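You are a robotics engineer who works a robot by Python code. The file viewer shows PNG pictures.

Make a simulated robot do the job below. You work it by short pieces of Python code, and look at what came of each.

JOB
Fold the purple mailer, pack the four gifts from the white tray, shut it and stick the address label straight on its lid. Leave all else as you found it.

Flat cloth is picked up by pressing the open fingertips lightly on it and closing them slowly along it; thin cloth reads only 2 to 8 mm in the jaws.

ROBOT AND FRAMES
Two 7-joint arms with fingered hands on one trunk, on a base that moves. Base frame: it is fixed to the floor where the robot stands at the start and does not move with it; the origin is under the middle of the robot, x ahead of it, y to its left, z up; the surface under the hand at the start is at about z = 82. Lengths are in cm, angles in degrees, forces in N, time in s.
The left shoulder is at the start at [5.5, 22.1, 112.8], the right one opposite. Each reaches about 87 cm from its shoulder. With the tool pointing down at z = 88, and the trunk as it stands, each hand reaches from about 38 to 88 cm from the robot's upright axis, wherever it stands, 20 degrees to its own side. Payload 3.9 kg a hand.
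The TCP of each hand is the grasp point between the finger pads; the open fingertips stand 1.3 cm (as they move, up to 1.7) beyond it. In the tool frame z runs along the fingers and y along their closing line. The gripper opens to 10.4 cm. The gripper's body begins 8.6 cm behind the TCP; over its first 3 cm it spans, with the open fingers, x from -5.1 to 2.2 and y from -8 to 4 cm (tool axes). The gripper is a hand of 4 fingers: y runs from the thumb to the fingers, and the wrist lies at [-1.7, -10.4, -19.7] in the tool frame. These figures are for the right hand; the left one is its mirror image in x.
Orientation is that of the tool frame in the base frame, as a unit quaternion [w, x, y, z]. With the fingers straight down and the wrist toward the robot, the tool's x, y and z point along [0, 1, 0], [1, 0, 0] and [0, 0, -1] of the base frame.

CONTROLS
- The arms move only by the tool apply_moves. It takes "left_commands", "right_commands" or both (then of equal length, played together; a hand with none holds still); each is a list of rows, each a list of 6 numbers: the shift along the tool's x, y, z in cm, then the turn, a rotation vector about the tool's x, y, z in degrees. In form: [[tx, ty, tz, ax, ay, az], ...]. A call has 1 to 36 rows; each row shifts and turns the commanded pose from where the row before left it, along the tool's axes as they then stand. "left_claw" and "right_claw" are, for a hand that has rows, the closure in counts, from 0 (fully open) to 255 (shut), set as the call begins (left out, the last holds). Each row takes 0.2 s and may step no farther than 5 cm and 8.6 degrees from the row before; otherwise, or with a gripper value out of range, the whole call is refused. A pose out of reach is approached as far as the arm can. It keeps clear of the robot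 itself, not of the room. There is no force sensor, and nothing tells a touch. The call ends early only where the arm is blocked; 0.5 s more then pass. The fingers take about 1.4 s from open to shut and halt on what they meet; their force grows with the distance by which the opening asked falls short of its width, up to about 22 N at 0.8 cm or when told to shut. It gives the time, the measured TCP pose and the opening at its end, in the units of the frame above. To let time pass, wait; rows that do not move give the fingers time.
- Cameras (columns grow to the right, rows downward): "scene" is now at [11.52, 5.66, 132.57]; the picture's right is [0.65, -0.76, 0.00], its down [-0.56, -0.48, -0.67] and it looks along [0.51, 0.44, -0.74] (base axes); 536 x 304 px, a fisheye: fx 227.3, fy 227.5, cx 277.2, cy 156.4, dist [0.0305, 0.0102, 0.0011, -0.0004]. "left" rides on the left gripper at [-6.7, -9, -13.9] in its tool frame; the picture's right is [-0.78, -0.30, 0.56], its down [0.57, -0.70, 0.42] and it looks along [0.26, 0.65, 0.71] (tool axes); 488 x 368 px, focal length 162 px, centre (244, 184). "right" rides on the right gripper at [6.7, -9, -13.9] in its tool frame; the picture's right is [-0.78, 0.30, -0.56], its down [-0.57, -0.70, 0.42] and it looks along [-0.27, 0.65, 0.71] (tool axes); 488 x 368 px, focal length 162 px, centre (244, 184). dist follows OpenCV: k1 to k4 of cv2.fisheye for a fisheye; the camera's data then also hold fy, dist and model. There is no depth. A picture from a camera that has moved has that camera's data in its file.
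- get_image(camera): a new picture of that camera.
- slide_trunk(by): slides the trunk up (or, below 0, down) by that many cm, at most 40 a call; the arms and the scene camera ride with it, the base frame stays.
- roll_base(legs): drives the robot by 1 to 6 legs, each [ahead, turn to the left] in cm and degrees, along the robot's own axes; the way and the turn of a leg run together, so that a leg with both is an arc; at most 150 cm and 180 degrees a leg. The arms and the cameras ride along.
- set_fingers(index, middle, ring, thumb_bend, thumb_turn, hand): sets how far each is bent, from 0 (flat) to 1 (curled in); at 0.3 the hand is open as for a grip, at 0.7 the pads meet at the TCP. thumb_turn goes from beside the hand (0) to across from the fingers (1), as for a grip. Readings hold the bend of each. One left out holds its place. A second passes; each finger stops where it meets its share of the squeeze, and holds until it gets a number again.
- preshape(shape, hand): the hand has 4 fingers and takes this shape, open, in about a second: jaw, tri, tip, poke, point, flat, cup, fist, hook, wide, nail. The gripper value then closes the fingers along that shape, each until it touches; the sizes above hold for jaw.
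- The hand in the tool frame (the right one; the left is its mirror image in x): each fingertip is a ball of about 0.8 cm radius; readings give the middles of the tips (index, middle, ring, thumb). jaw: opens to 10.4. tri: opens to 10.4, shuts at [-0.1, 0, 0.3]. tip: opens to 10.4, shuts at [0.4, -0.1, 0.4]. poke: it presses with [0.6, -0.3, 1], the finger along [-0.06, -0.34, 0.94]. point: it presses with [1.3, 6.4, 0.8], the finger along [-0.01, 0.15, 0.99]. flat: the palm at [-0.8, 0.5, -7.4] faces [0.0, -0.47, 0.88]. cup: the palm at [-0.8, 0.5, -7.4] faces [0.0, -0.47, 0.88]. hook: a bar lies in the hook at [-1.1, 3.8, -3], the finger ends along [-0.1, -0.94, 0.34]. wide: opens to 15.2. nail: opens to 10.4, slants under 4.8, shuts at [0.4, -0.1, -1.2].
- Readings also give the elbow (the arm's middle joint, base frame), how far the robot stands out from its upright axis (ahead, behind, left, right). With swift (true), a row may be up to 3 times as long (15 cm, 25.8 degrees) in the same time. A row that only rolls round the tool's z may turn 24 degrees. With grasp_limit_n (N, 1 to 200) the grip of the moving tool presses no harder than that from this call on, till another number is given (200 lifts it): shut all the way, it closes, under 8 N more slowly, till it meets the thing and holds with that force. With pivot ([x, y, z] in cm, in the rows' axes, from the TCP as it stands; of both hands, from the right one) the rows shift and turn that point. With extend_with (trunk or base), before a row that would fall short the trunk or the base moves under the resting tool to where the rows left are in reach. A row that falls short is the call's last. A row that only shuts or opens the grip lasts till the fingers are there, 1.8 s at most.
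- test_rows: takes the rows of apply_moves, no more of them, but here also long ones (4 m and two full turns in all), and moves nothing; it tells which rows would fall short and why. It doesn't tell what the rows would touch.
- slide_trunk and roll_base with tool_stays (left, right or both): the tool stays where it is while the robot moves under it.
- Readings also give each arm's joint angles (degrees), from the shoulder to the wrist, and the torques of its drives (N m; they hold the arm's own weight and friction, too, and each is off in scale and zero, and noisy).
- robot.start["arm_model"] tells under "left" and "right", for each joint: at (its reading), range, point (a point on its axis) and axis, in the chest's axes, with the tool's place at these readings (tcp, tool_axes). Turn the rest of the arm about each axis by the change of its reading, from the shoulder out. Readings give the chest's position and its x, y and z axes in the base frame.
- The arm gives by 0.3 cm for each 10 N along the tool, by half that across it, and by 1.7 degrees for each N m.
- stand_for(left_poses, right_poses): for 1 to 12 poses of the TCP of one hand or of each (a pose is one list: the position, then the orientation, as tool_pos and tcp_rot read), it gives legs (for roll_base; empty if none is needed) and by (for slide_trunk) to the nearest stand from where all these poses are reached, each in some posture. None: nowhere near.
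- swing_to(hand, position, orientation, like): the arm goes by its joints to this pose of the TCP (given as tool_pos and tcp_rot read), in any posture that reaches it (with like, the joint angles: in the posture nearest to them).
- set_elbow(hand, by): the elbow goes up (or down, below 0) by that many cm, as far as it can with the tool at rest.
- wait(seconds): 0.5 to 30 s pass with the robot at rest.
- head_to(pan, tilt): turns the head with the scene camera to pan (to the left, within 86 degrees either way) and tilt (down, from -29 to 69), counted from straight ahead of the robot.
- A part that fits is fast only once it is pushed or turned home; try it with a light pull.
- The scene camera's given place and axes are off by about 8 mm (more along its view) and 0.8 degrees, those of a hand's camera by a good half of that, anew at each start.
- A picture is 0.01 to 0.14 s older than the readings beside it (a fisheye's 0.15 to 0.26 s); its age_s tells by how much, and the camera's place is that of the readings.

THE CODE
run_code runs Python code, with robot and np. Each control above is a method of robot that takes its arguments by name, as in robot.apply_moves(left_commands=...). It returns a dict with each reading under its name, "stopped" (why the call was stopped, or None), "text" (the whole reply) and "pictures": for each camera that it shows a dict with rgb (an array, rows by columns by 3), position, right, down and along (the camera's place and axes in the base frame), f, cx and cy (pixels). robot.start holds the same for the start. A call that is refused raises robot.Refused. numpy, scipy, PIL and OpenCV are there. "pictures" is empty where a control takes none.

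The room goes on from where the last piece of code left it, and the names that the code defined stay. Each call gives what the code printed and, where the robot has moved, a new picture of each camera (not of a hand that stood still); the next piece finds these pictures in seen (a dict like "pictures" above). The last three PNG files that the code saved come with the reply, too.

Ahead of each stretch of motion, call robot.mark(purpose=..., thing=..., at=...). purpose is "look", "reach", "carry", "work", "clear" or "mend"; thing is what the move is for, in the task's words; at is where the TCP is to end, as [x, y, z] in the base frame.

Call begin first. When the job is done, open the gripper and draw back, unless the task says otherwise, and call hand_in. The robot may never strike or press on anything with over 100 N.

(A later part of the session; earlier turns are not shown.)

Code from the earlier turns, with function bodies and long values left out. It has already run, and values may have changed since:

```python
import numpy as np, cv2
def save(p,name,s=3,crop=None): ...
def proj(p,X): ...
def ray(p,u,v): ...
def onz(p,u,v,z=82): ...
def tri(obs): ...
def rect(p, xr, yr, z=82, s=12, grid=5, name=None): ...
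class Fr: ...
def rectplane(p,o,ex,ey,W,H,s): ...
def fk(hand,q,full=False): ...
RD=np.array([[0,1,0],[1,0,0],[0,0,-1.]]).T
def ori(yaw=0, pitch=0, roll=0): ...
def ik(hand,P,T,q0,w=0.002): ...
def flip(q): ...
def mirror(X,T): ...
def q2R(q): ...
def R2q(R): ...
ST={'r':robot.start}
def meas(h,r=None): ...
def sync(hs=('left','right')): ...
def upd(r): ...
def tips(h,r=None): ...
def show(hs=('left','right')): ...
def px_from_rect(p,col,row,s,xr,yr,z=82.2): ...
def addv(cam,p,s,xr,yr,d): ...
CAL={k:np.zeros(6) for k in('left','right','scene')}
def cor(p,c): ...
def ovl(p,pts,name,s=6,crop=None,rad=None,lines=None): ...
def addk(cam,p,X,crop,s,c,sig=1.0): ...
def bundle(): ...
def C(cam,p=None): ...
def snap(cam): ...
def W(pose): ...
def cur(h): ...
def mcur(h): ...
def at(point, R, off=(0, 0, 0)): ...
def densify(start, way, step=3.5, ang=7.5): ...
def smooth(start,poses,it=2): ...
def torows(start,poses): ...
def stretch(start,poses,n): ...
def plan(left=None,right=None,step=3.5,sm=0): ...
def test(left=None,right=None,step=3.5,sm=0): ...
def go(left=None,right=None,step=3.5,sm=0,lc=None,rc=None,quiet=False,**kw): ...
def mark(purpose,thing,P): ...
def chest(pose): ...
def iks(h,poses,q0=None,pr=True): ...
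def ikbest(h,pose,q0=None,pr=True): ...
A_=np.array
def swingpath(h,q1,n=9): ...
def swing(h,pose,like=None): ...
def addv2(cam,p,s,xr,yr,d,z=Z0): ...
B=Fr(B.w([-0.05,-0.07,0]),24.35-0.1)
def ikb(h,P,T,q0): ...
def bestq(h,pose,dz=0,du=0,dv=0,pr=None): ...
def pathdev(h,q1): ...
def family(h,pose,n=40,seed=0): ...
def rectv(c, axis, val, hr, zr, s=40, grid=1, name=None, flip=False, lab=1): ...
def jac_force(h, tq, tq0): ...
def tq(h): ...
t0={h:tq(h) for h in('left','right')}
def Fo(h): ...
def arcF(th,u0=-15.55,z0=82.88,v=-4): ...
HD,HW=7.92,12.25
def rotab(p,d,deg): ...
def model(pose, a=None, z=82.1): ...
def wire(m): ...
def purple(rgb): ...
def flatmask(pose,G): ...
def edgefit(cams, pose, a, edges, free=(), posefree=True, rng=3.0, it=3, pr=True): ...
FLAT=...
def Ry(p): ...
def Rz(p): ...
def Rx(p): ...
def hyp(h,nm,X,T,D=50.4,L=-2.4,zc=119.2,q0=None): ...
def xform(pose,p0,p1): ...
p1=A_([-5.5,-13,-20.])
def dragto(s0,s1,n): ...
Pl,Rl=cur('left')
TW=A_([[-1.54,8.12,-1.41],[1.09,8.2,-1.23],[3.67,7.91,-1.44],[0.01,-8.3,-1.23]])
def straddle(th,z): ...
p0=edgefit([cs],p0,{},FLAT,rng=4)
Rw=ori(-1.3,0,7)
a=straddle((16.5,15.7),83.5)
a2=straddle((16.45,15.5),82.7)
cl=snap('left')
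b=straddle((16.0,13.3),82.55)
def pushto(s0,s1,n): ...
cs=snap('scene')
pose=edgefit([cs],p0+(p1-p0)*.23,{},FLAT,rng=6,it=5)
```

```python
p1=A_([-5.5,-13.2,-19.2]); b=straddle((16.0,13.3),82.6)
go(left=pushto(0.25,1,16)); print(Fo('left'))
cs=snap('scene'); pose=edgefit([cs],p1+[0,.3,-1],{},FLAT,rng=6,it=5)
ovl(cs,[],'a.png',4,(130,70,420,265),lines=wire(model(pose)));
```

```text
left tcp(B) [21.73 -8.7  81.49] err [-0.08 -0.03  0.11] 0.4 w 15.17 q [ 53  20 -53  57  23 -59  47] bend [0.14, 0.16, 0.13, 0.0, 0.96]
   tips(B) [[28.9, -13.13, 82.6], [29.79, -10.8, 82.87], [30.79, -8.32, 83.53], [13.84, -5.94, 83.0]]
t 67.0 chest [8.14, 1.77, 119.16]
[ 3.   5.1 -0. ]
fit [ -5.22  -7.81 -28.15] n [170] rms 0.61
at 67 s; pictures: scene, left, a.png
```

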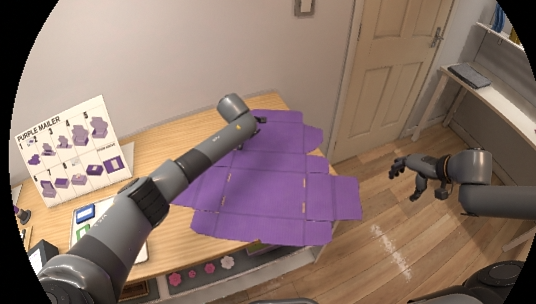

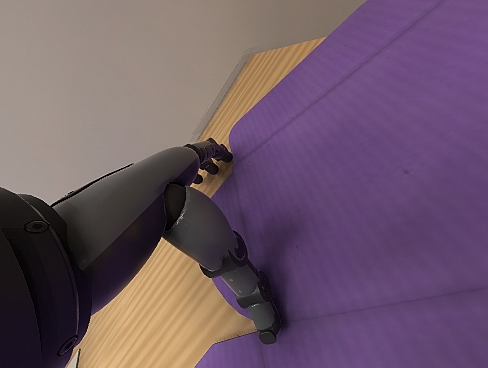

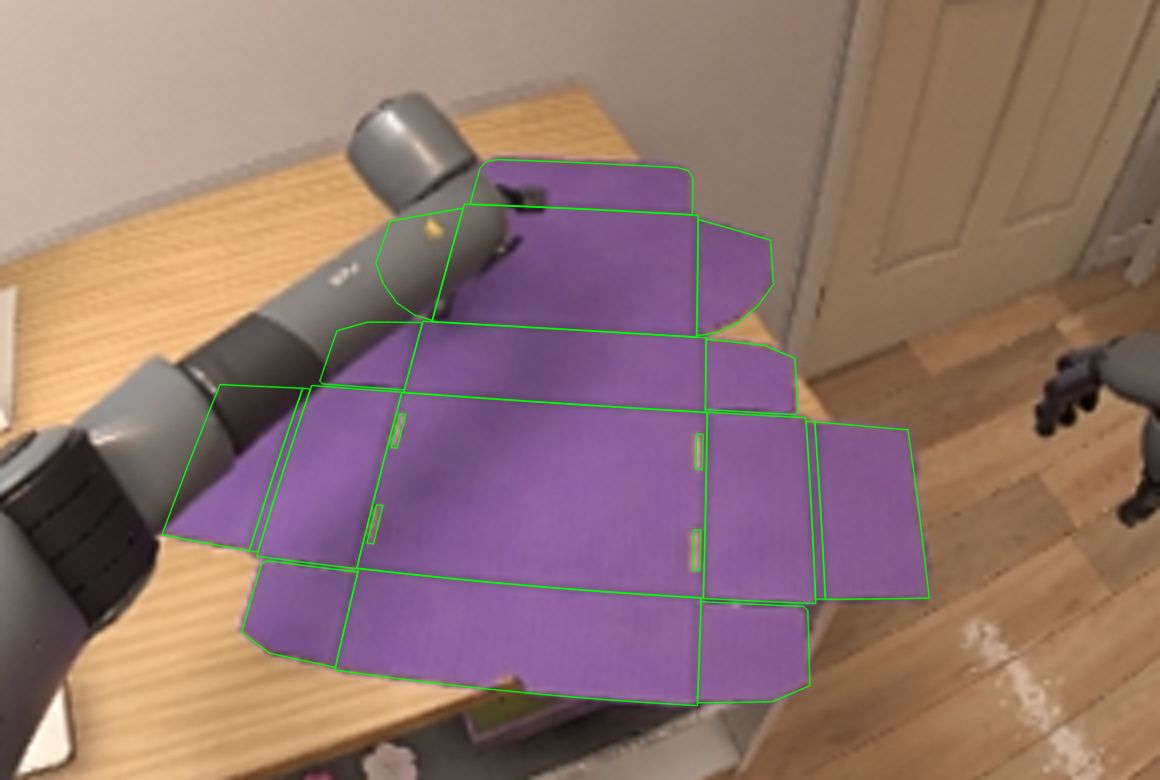

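```python
TB=B
def reframe(pose):
    global B
    B=Fr(B.w([pose[0],pose[1],0]),B.a+pose[2])
reframe(pose)
def table_lines():
    return [B.l(TB.w([[-18.3,40,82],[-18.3,-30.4,82],[40.5,-30.4,82]]))]
print(table_lines(),B.l(ST['r']['chest position'])); show()
cs=snap('scene'); ovl(cs,[],'a.png',4,(130,70,420,265),lines=wire(model((0,0,0)))+table_lines());
thR=A_([0.07,-2.96,-1.26])
def arcFR(th,R,v=-8.,rho=6.8,d=0.95):
    a=np.radians(th); return at([-HD-rho*np.cos(a)-d*np.sin(a),v,82.1+rho*np.sin(a)-d*np.cos(a)],R,thR)
for yw in (0,20):
    Rf=ori(yw,25)
    wayR=[(A_([-10,-27,88.]),ori(25,15)),at([-17.6,-12,84],Rf,thR),at([-17.6,-8,80.8],Rf,thR),arcFR(-2,Rf)]+[arcFR(t,ori(yw,25-t/8)) for t in (20,40,60,80,100,120)]
    test(right=wayR,step=4)
wayL=[(A_([22,13,86.]),ori(-8,0,5)),(A_([6,11,86.]),ori(-70,0)),(A_([0,9,82.4]),ori(-88,0))]
test(left=wayL)
```

```text
[array([[-34.09,  35.98,  82.  ],
       [ -0.88, -26.09,  82.  ],
       [ 50.97,   1.65,  82.  ]])] [-47.8  -10.   119.16]
left tcp(B) [24.19 11.93 81.49] err [-0.05 -0.06  0.11] 0.4 w 15.17 q [ 53  20 -53  57  23 -59  47] bend [0.14, 0.16, 0.13, 0.0, 0.96]
   tips(B) [[32.6, 11.41, 82.6], [32.28, 13.88, 82.87], [31.99, 16.54, 83.53], [15.92, 10.64, 83.0]]
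right tcp(B) [ -1.09 -38.65  90.88] err [0.03 0.02 0.01] 0.0 w 6.74 q [ 28 123 -70 139  34  -9  60] bend [0.44, 0.44, 0.44, 0.44, 1.0]
   tips(B) [[1.98, -35.75, 90.45], [2.98, -37.71, 90.46], [4.2, -39.56, 90.92], [-4.83, -40.76, 90.54]]
t 67.0 chest [8.14, 1.77, 119.16]
18 rows: right hand would fall short: row 5, 6, 7, 8, 9, 10, 11, 14, 15 (row 5: joint 1, 4 at its end (1 is at the shoulder); short by 1.1 cm and 2.0 degrees; another posture of the arm reaches the last pose; with extend_with the robot looks for a place from which the rows are in reach)
right fingertips at the last pose, as now bent (base frame): [[57.9, 1.5, 88.2], [57.7, -0.7, 88.2], [57.6, -2.9, 88.6], [49.5, 0.9, 86.8]]
18 rows: right hand would fall short: row 6, 7, 8, 9, 10, 11, 14, 15 (row 6: joint 1, 2, 4 at its end (1 is at the shoulder); short by 2.0 cm and 1.0 degrees; another posture of the arm reaches the last pose; with extend_with the robot looks for a place from which the rows are in reach)
right fingertips at the last pose, as now bent (base frame): [[57.3, 3.9, 88.2], [57.9, 1.8, 88.2], [58.5, -0.3, 88.6], [49.7, 0.5, 86.8]]
15 rows: every row is in reach
left fingertips at the last pose, as now bent (base frame): [[55.4, 9.2, 83.9], [58.0, 9.1, 83.8], [60.6, 9.0, 84.2], [57.5, 25.8, 83.9]]
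at 67 s; pictures: scene, a.png
```

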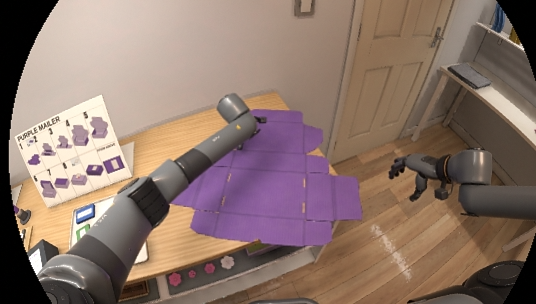

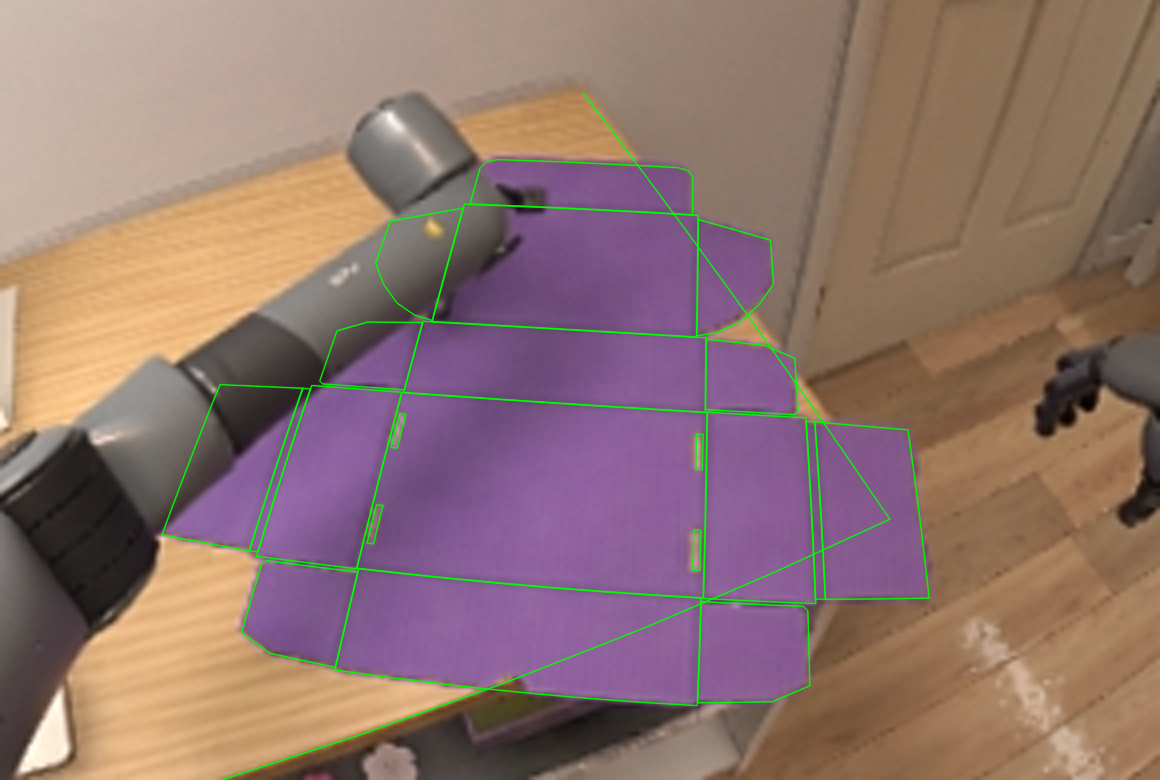

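```python
rect(TB.cam(cor(robot.get_image(camera='scene')['pictures']['scene'],CAL['scene'])),(-35,45),(-45,35),z=82,s=14,name='a.png');
for yw,pt,v in ((0,25,-8),(-15,25,-8),(0,9,-8),(-20,9,-8),(25,25,-10),(45,25,-10),(70,25,-10)):
    Rf=ori(yw,pt); print(yw,pt)
    bestq('right',at([-17.6,v,80.8],Rf,thR),pr=' lo'); bestq('right',arcFR(70,ori(yw,min(pt,15)),v),pr=' 70')
```

```text
0 25
 lo r [-22  23 -65 118 -70 -71  82] 0.0 0.13 elb [-46. -41.  93.]
 70 r [-16   9 -55 127 -50 -79  53] 0.0 0.23 elb [-44. -34.  91.]
-15 25
 lo r [-25  13 -63 112 -77 -80  86] 0.0 0.17 elb [-49. -36.  93.]
 70 r [-16   2 -56 121 -60 -87  62] 0.0 0.26 elb [-44. -30.  91.]
0 9
 lo r [-22  17 -61 123 -52 -76  65] 0.0 0.17 elb [-47. -38.  92.]
 70 r [-14   6 -53 127 -44 -84  48] 0.0 0.26 elb [-43. -32.  91.]
-20 9
 lo r [-25   6 -60 116 -62 -86  76] 0.0 0.23 elb [-49. -33.  92.]
 70 r [-15  -2 -54 120 -57 -93  61] 0.0 0.33 elb [-43. -28.  91.]
25 25
 lo r [-15  45 -65 128 -58 -52  79] 0.0 0.16 elb [-41. -50.  97.]
 70 r [-18  21 -49 138 -26 -66  32] 0.0 0.36 elb [-44. -40.  92.]
45 25
 lo r [ -6  58 -67 130 -50 -35  78] 0.0 0.17 elb [-36. -54. 101.]
 70 r [-12  32 -44 142   0 -60  18] 0.0 0.47 elb [-40. -45.  94.]
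70 25
 lo r [ 13  69 -74 126 -52 -10  88] 0.0 0.12 elb [-28. -56. 107.]
 70 r [  66   77 -109  135  -18  -18   85] 0.0 0.34 elb [-17. -52. 120.]
at 67 s; pictures: a.png
```

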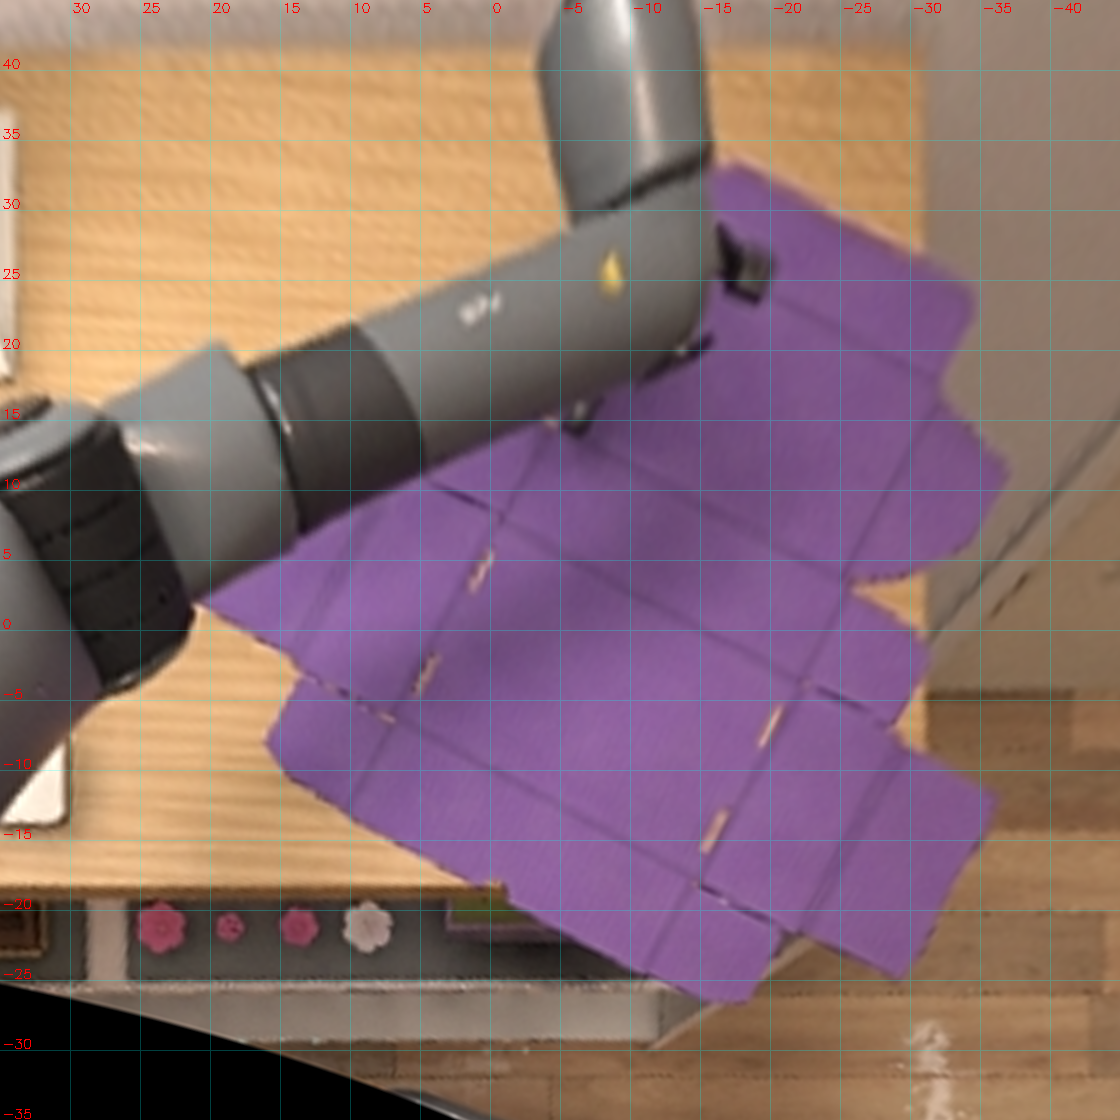

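```python
def table_lines(): return [B.l(TB.w([[-18.2,40,82],[-18.2,-31,82],[41,-31,82]]))]
mark('reach','purple mailer (hold its base)',[0,9,81.6])
Pl,Rl=cur('left')
wayL=[(Pl+[-1,0.5,3],Rl),(A_([8,11,86.]),ori(-60,0)),(A_([0,9,83.]),ori(-88,0)),(A_([0,9,82.0]),ori(-88,0))]
go(left=wayL,sm=1,quiet=True); t0['left']=tq('left')
go(left=[(A_([0,9,81.15]),ori(-88,0))],step=0.45); print(Fo('left'))
Rf=ori(5,25); pR=at([-18.5,-9,87.5],Rf,thR); qr=bestq('right',pR,pr='R')
qr2,e=ik('right',*chest(pR),A_([-5,45,-68,130,-50,-75,85.]),0.003); print(qr2.round(),e,pathdev('right',qr2)); swingpath('right',qr2)
```

```text
left tcp(B) [ 0.04  8.79 81.58] err [ 0.04 -0.21  0.43] 0.6 w 15.15 q [ 36  52 -46 104  91 -66 -55] bend [0.14, 0.16, 0.13, 0.0, 0.96]
   tips(B) [[-1.2, 0.57, 83.08], [1.41, 0.41, 83.06], [4.07, 0.6, 83.34], [-0.25, 17.17, 82.98]]
t 71.4 chest [8.19, 1.65, 119.22]
[0.1 2.4 8.8]
R r [-25  25 -67 131 -69 -70  69] 0.0 0.26 elb [-48. -42.  94.]
[ -7.  34. -77. 133. -60. -86.  78.] 0.0010548146259142367 (np.float64(12.5), np.float64(10.9))
0.0 [ -1. -39.  91.] z [ 0. -0. -1.] elb [-34. -57. 133.]
0.12 [ -4. -36.  85.] z [-0.  -0.1 -1. ] elb [-31. -58. 128.]
0.25 [ -6. -32.  81.] z [-0.  -0.1 -1. ] elb [-30. -59. 123.]
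0.38 [ -8. -27.  78.] z [ 0.  -0.1 -1. ] elb [-29. -59. 117.]
0.5 [-10. -23.  77.] z [ 0.1 -0.1 -1. ] elb [-29. -58. 111.]
0.62 [-12. -18.  77.] z [ 0.2 -0.1 -1. ] elb [-30. -56. 106.]
0.75 [-13. -14.  79.] z [ 0.3 -0.  -1. ] elb [-32. -53. 101.]
0.88 [-14. -10.  83.] z [ 0.3  0.  -0.9] elb [-35. -49.  97.]
1.0 [-15.  -9.  88.] z [ 0.4  0.  -0.9] elb [-38. -45.  94.]
at 71 s; pictures: scene, left
```

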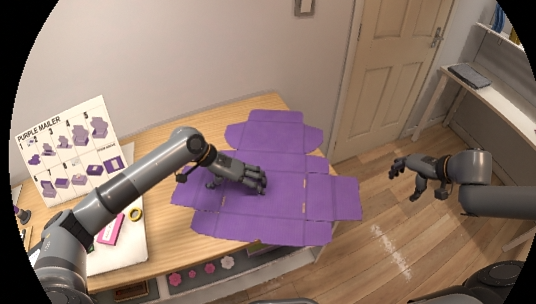

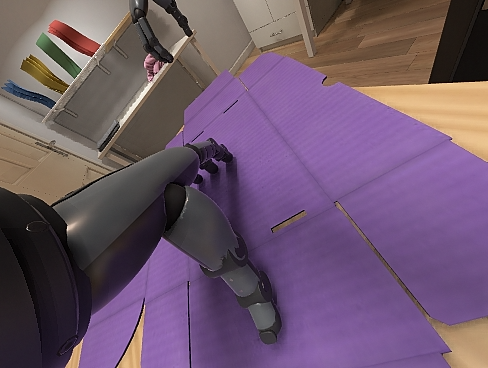

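```python
mark('reach','front wall of the purple mailer',at([-17.6,-8,80.8],Rf,thR)[0])
upd(robot.set_elbow(hand='right',by=-30)); show(('right',)); print(B.l(ST['r']['right_elbow']))
upd(robot.preshape(shape='nail',hand='right'))
Rf=ori(5,25)
wayR=[(A_([-10,-25,87.5]),ori(15,15)),at([-17.8,-11,85],Rf,thR),at([-17.6,-8.5,80.8],Rf,thR),arcFR(-2,Rf,-8.5)]+[arcFR(t,ori(5,25-t/8),-8.5) for t in (20,40,60,80,100,120)]
test(right=wayR,step=4)
```

```text
right tcp(B) [ -1.19 -38.72  90.98] err [-0.07 -0.04  0.11] 0.2 w 6.74 q [ 110  128 -146  140   55  -28   25] bend [0.44, 0.44, 0.44, 0.44, 1.0]
   tips(B) [[1.88, -35.81, 90.56], [2.88, -37.77, 90.57], [4.11, -39.62, 91.03], [-4.92, -40.84, 90.63]]
t 74.0 chest [8.07, 1.77, 119.3]
[-38.86 -58.73 124.93]
18 rows: right hand would fall short: row 5, 6, 7, 8, 9, 11, 12 (row 5: joint 2, 4 at its end (1 is at the shoulder); short by 3.3 cm and 4.0 degrees; another posture of the arm reaches the last pose; with extend_with the robot looks for a place from which the rows are in reach)
right fingertips at the last pose, as now bent (base frame): [[59.4, 1.8, 88.6], [52.6, -0.7, 92.0], [52.2, -2.6, 93.0], [47.8, 0.4, 86.7]]
at 75 s; pictures: scene, right
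```

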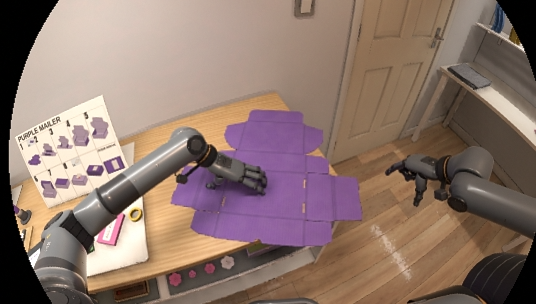

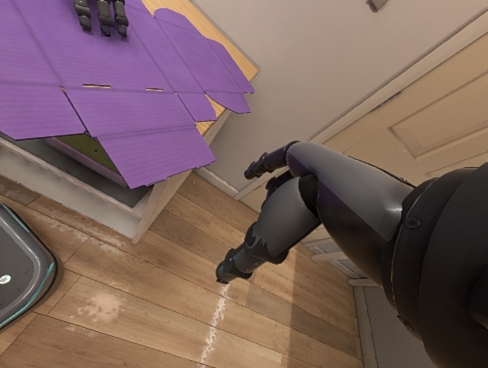

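```python
pR=(A_([-14,-10,89.5]),ori(5,20))
fam=family('right',pR,50)
for q in fam:
    if q[5]<0 and 0<q[0]<70: swingpath('right',q,7)
```

```text
[-60  -5 -59 134 -71 -41  37] (np.float64(24.4), np.float64(16.1))
[-43   9 -59 136 -66 -57  47] (np.float64(16.7), np.float64(14.6))
[-20  26 -66 137 -57 -78  62] (np.float64(13.5), np.float64(12.7))
[  13   42  -84  141  -41 -100   85] (np.float64(10.0), np.float64(9.2))
[ 167  -20 -113  134 -111   53   13] (np.float64(24.8), np.float64(0.0))
[ 123   10 -118  137 -129   90  -14] (np.float64(17.2), np.float64(1.3))
[  99   28 -109  141 -146  106  -36] (np.float64(16.3), np.float64(3.2))
0.0 [ -1. -39.  91.] z [ 0. -0. -1.] elb [-39. -59. 125.]
0.17 [ -3. -41.  87.] z [-0.1 -0.4 -0.9] elb [-32. -58. 128.]
0.33 [ -4. -38.  84.] z [-0.  -0.6 -0.8] elb [-26. -57. 126.]
0.5 [ -6. -31.  81.] z [ 0.1 -0.6 -0.8] elb [-21. -55. 121.]
0.67 [ -9. -21.  80.] z [ 0.3 -0.4 -0.9] elb [-19. -53. 113.]
0.83 [-13. -13.  84.] z [ 0.3 -0.2 -0.9] elb [-22. -50. 104.]
1.0 [-14. -10.  90.] z [ 0.3  0.  -0.9] elb [-28. -47.  96.]
at 75 s; pictures: none, as the robot has not moved
```

```python
J90=A_([[1.13,4.13,0.35],[-1.1,4.08,0.45],[-3.31,4.23,-0.02],[0.05,-4.24,0.3]])
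def wingpose(th,rho,v,p,rl=85,d=0.9,yaw=0):
    # fingers behind the lid plane at fold angle th
    T=Ry(p)@Rz(yaw)@Rx(rl)@RD; a=np.radians(th)
    e=A_([np.cos(a),0,np.sin(a)]); n=A_([-np.sin(a),0,np.cos(a)])
    tp=J90[:3]@T.T; lead=(tp@n).max()
    P=A_([HD,0,82.1])+e*(rho-tp[0]@e)+n*(-d-lead); P[1]=v-tp[0][1]
    return P,T
wayR=[(A_([10,-30,86.]),Ry(-20)@Rx(45)@RD),wingpose(-5,19,-22,-45),wingpose(-4,19,-14.2,-45),wingpose(0,19,-14.2,-45),wingpose(10,18.5,-13.5,-41),wingpose(25,17,-12.3,-33)]+[wingpose(t,16,-12.3,p) for t,p in((40,-25),(55,-17),(70,-8),(85,2),(100,12),(115,22))]
for w in wayR[1:5]: print(w[0]+J90@w[1].T)
test(right=wayR,step=4.5)
iks('right',wayR[1:],[31,39,-28,78,82,-56,70]);
```

```text
[[ 26.77 -22.    79.55]
 [ 25.16 -22.09  78.01]
 [ 23.74 -22.76  76.37]
 [ 20.09 -22.14  84.71]]
[[ 26.81 -14.2   79.88]
 [ 25.2  -14.29  78.34]
 [ 23.78 -14.96  76.7 ]
 [ 20.13 -14.34  85.04]]
[[ 26.92 -14.2   81.2 ]
 [ 25.31 -14.29  79.66]
 [ 23.89 -14.96  78.02]
 [ 20.24 -14.34  86.36]]
[[ 26.3  -13.5   84.43]
 [ 24.79 -13.59  82.78]
 [ 23.49 -14.26  81.05]
 [ 19.28 -13.64  89.11]]
34 rows: every row is in reach
right fingertips at the last pose, as now bent (base frame): [[59.3, -4.0, 97.9], [53.9, -8.6, 93.9], [54.3, -9.7, 92.1], [48.8, -3.6, 92.4]]
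[ 23.1 -22.4  81.7] [ 31  33 -13  55  98 -58  48] 0.0 elbow [-18. -42. 100.]
[ 23.1 -14.6  82. ] [ 31  29 -18  61  92 -51  57] 0.0 elbow [-18. -40.  99.]
[ 23.2 -14.6  83.3] [ 31  30 -18  64  91 -51  59] 0.0 elbow [-18. -40.  99.]
[ 22.5 -13.9  86.3] [ 27  32 -18  74  88 -49  63] 0.0 elbow [-19. -42.  99.]
[ 19.6 -12.7  89.8] [ 20  34 -17  89  83 -43  66] 0.0 elbow [-23. -43.  97.]
[ 16.5 -12.7  92.4] [ 13  35 -16 100  79 -39  65] 0.0 elbow [-26. -45.  97.]
[ 13.6 -12.7  94.9] [  7  36 -14 109  76 -35  62] 0.0 elbow [-29. -46.  96.]
[ 10.  -12.7  96.3] [  0  36 -13 117  76 -30  54] 0.0 elbow [-32. -47.  96.]
[  6.1 -12.7  96.7] [ -8  35 -11 123  83 -25  37] 0.0 elbow [-36. -47.  95.]
[  2.2 -12.7  96.1] [-16  27  -7 126  96 -29  11] 0.0 elbow [-41. -45.  94.]
[ -1.3 -12.7  94.5] [-22  17  -2 125 107 -39 -14] 0.0 elbow [-45. -40.  93.]
at 77 s; pictures: scene
```

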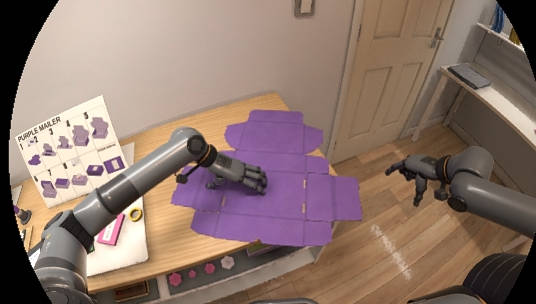

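```python
mark('reach','back wall of the purple mailer (under the lid wing)',wingpose(-4,19,-14.2,-45)[0])
upd(robot.preshape(shape='jaw',hand='right'))
wayR=[(A_([13,-31,87.]),Ry(-25)@Rx(50)@RD),wingpose(-4,19,-21.5,-45)]
wayL=[(A_([-2.5,9,82.3]),ori(-70,0)),(A_([-4.5,9,82.1]),ori(-52,0)),(A_([-4.7,9,81.05]),ori(-50,0))]
go(left=wayL,right=wayR,sm=1,rc=90)
cr=snap('right'); ovl(cr,[],'a.png',3,lines=wire(model((0,0,0)))+table_lines());
cs=snap('scene'); edgefit([cs],(0,0,0),{},FLAT,rng=3)
```

```text
left tcp(B) [-4.29  8.66 81.51] err [ 0.41 -0.34  0.46] 0.5 w 15.16 q [ 17  61 -45 126  54 -50  -2] bend [0.14, 0.15, 0.13, 0.0, 0.97]
   tips(B) [[-0.21, 1.36, 82.96], [1.93, 2.77, 82.94], [3.9, 4.63, 83.22], [-9.54, 15.2, 82.83]]
right tcp(B) [ 23.13 -22.    81.98] err [ 0.01 -0.06 -0.04] 0.2 w 6.68 q [ 48  50 -62  51 152 -44  33] bend [0.44, 0.44, 0.44, 0.44, 0.99]
   tips(B) [[26.75, -21.56, 79.86], [25.37, -21.68, 78.17], [23.72, -22.33, 76.76], [20.22, -21.73, 84.88]]
t 82.2 chest [8.13, 1.75, 119.09]
fit [0.02 0.01 0.03] n [203] rms 0.54
at 82 s; pictures: scene, right, left, a.png
```

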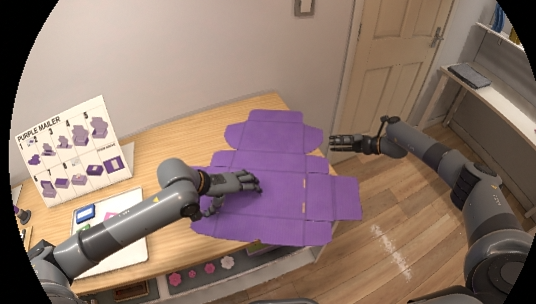

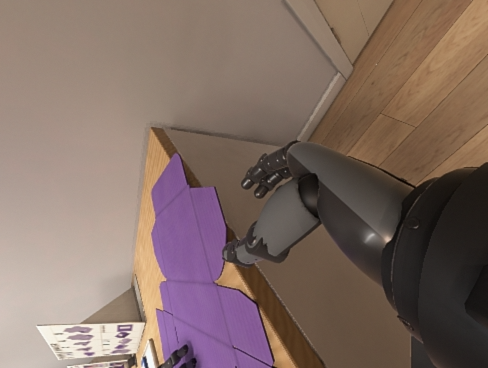

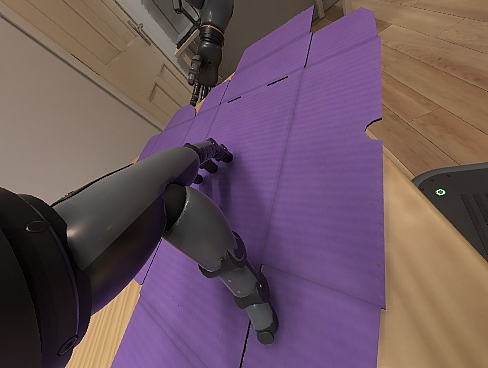

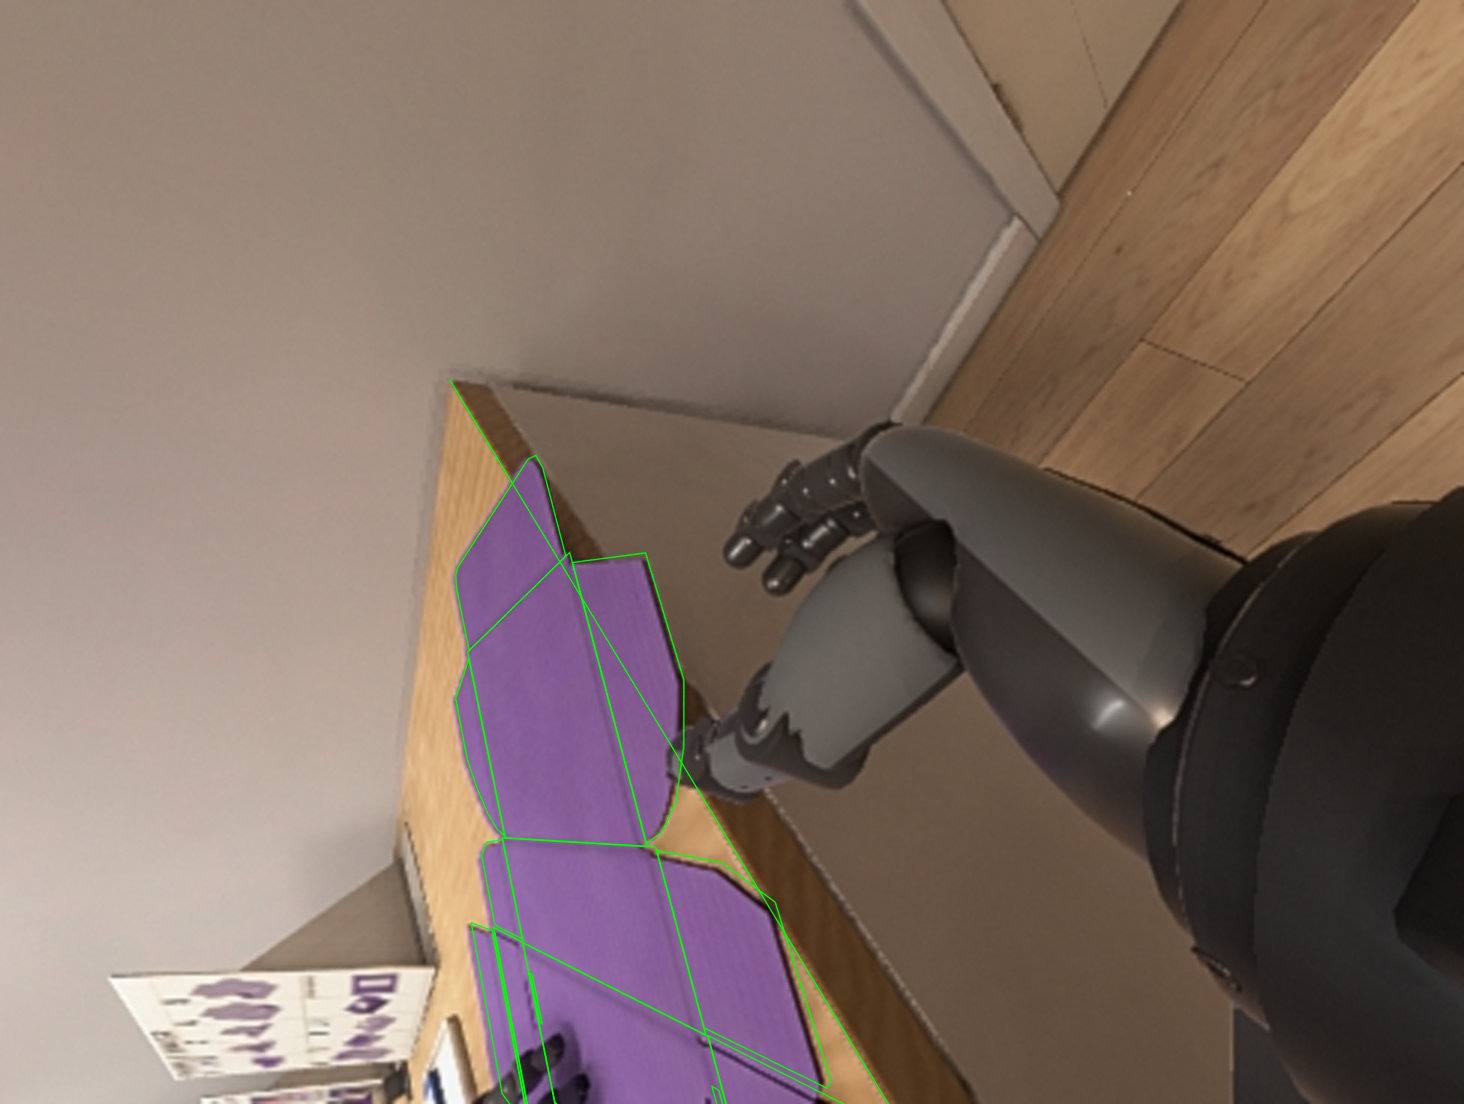

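```python
w1=[wingpose(-4,19,-14.2,-45),wingpose(0,19,-14.2,-45)+(1,),wingpose(7,18.8,-14.2,-42)+(1.5,),wingpose(15,18,-14.0,-38)+(2,),wingpose(25,17,-12.6,-33)+(2,),wingpose(35,16.3,-12.3,-28)+(2,)]
w2=[wingpose(t,16,-12.3,p) for t,p in((45,-23),(55,-17),(70,-8),(85,2),(100,12),(115,22))]
test(right=w1+w2)
mark('work','back wall of the purple mailer',wingpose(100,16,-12.3,12)[0])
go(right=w1)
cs=snap('scene'); cr=snap('right'); cl=snap('left')
ang={'b':35}
ovl(cs,[],'a.png',5,(170,70,400,255),lines=wire(model((0,0,0),ang)));
ovl(cr,[],'b.png',3,lines=wire(model((0,0,0),ang)));
```

```text
23 rows: every row is in reach
right fingertips at the last pose, as now bent (base frame): [[57.7, -3.9, 97.1], [58.6, -4.1, 95.1], [59.3, -4.7, 93.1], [50.4, -3.5, 93.0]]
right tcp(B) [ 17.61 -12.84  91.65] err [-0.01 -0.09 -0.03] 0.4 w 6.71 q [ 42  65 -59  96 134 -12  46] bend [0.44, 0.44, 0.45, 0.44, 0.99]
   tips(B) [[21.84, -12.37, 90.64], [20.86, -12.53, 88.65], [19.69, -13.18, 86.82], [13.99, -12.54, 93.59]]
t 85.3 chest [8.21, 1.66, 119.32]
at 85 s; pictures: scene, right, a.png, b.png
```

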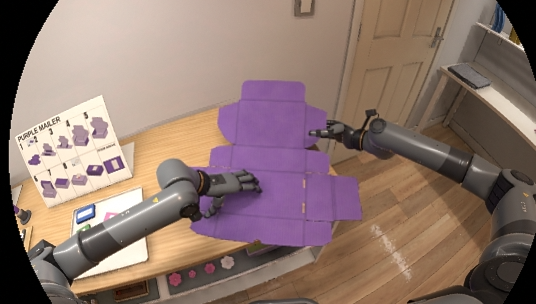

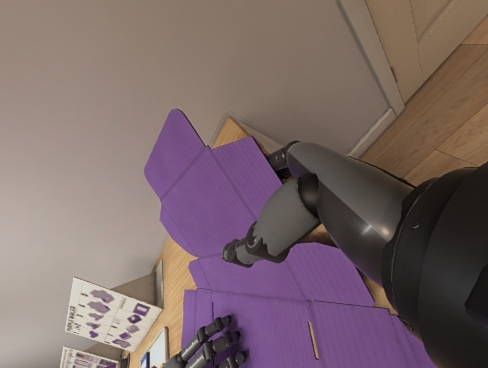

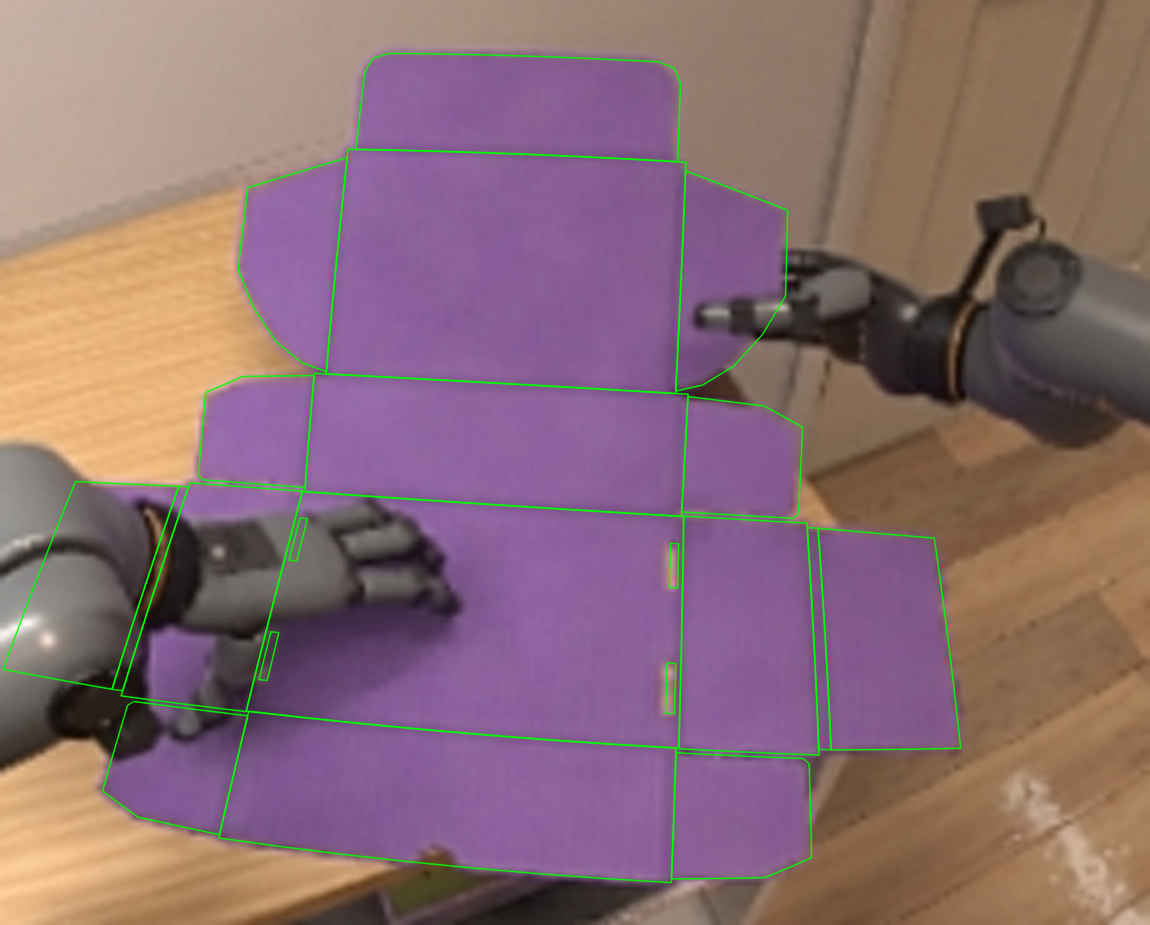

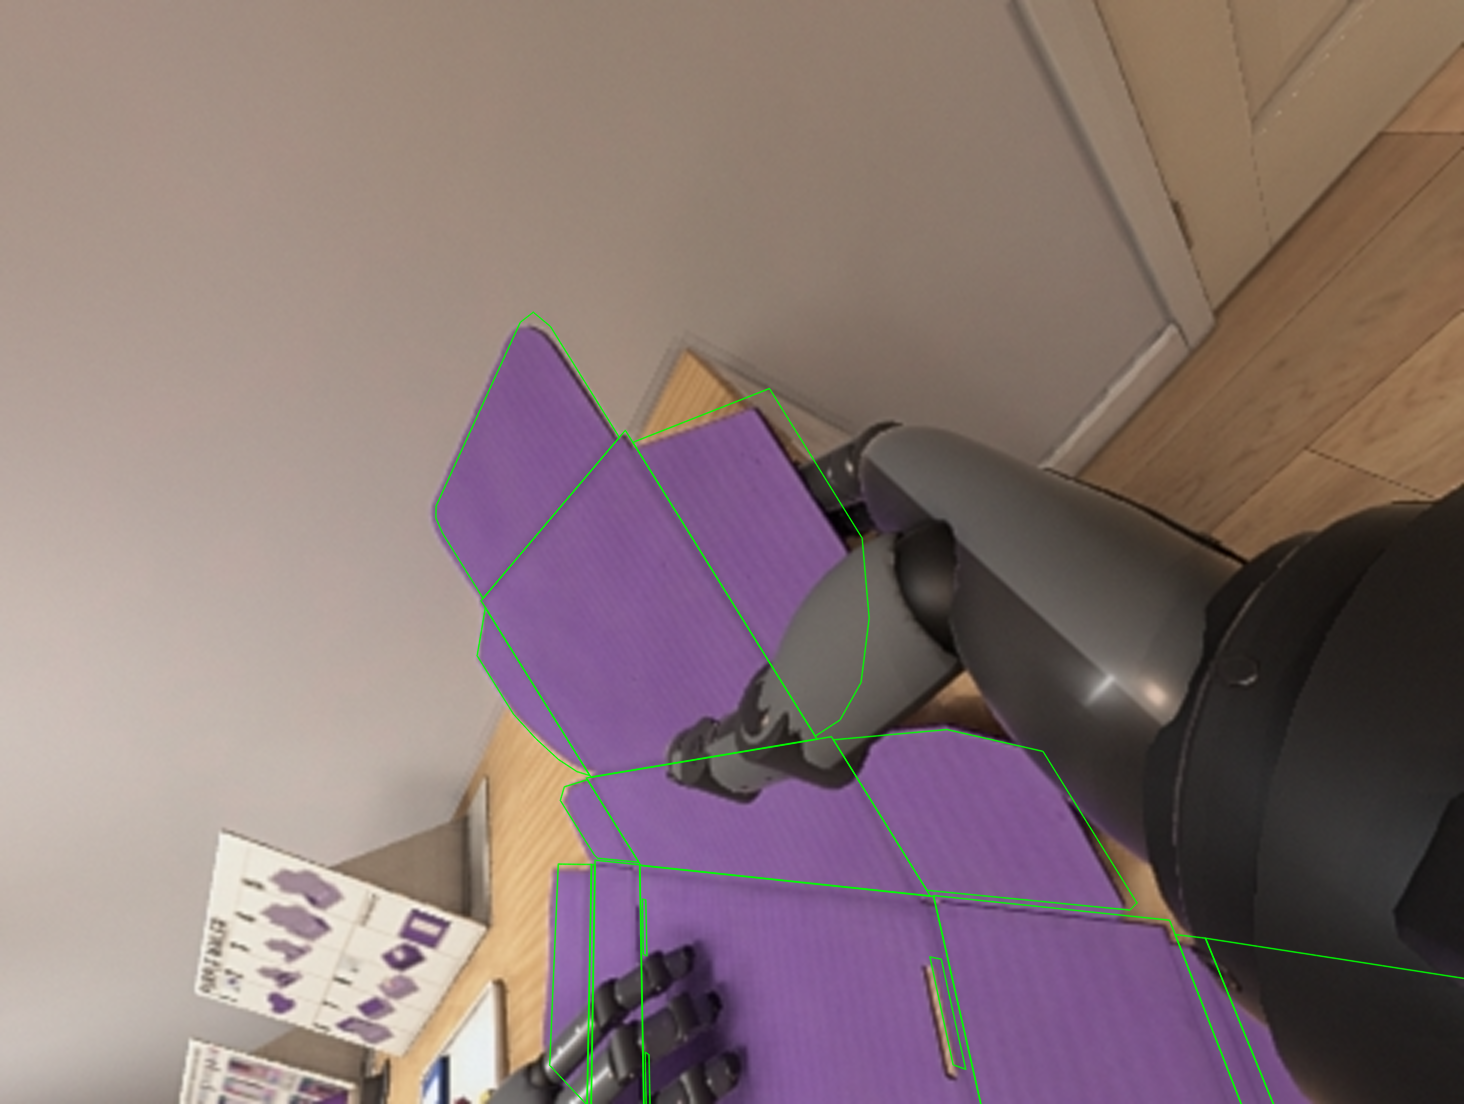

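```python
go(right=[wingpose(t,16,-12.3,p) for t,p in((45,-23),(55,-17),(65,-11),(75,-5),(85,2),(95,8),(103,13))],step=3)
cs=snap('scene'); cr=snap('right')
UP=[('t',4),('t',1),('t',7),('wL',3),('wL',4),('wL',5),('wR',5),('ebL',2),('ebL',3),('ebR',2),('ebR',3),('ebR',4)]
GR=[('f',2)]+[(n+s,i) for s in'LR' for n,i in(('ef',2),('ef',3),('ef',4),('i',0),('i',1),('i',2))]
x=edgefit([cs],(0,0,0),{'b':103},UP+GR,free=('b','lid'),rng=5,it=4)
ovl(cs,[],'a.png',5,(170,50,400,255),lines=wire(model(x[:3],{'b':x[3],'lid':x[4]})));
ovl(cr,[],'b.png',3,lines=wire(model(x[:3],{'b':x[3],'lid':x[4]})));
```

```text
right tcp(B) [  1.39 -12.78  96.  ] err [-0.08 -0.03  0.09] 0.2 w 6.74 q [-14  43 -11 126 117 -17  -1] bend [0.45, 0.44, 0.44, 0.44, 0.99]
   tips(B) [[5.13, -12.34, 97.86], [5.81, -12.46, 95.86], [6.12, -13.11, 93.72], [-2.61, -12.5, 95.09]]
t 87.2 chest [8.19, 1.75, 119.24]
fit [-0.24  0.07 -0.58 98.55  5.62] n [159] rms 0.86
at 87 s; pictures: scene, right, a.png, b.png
```

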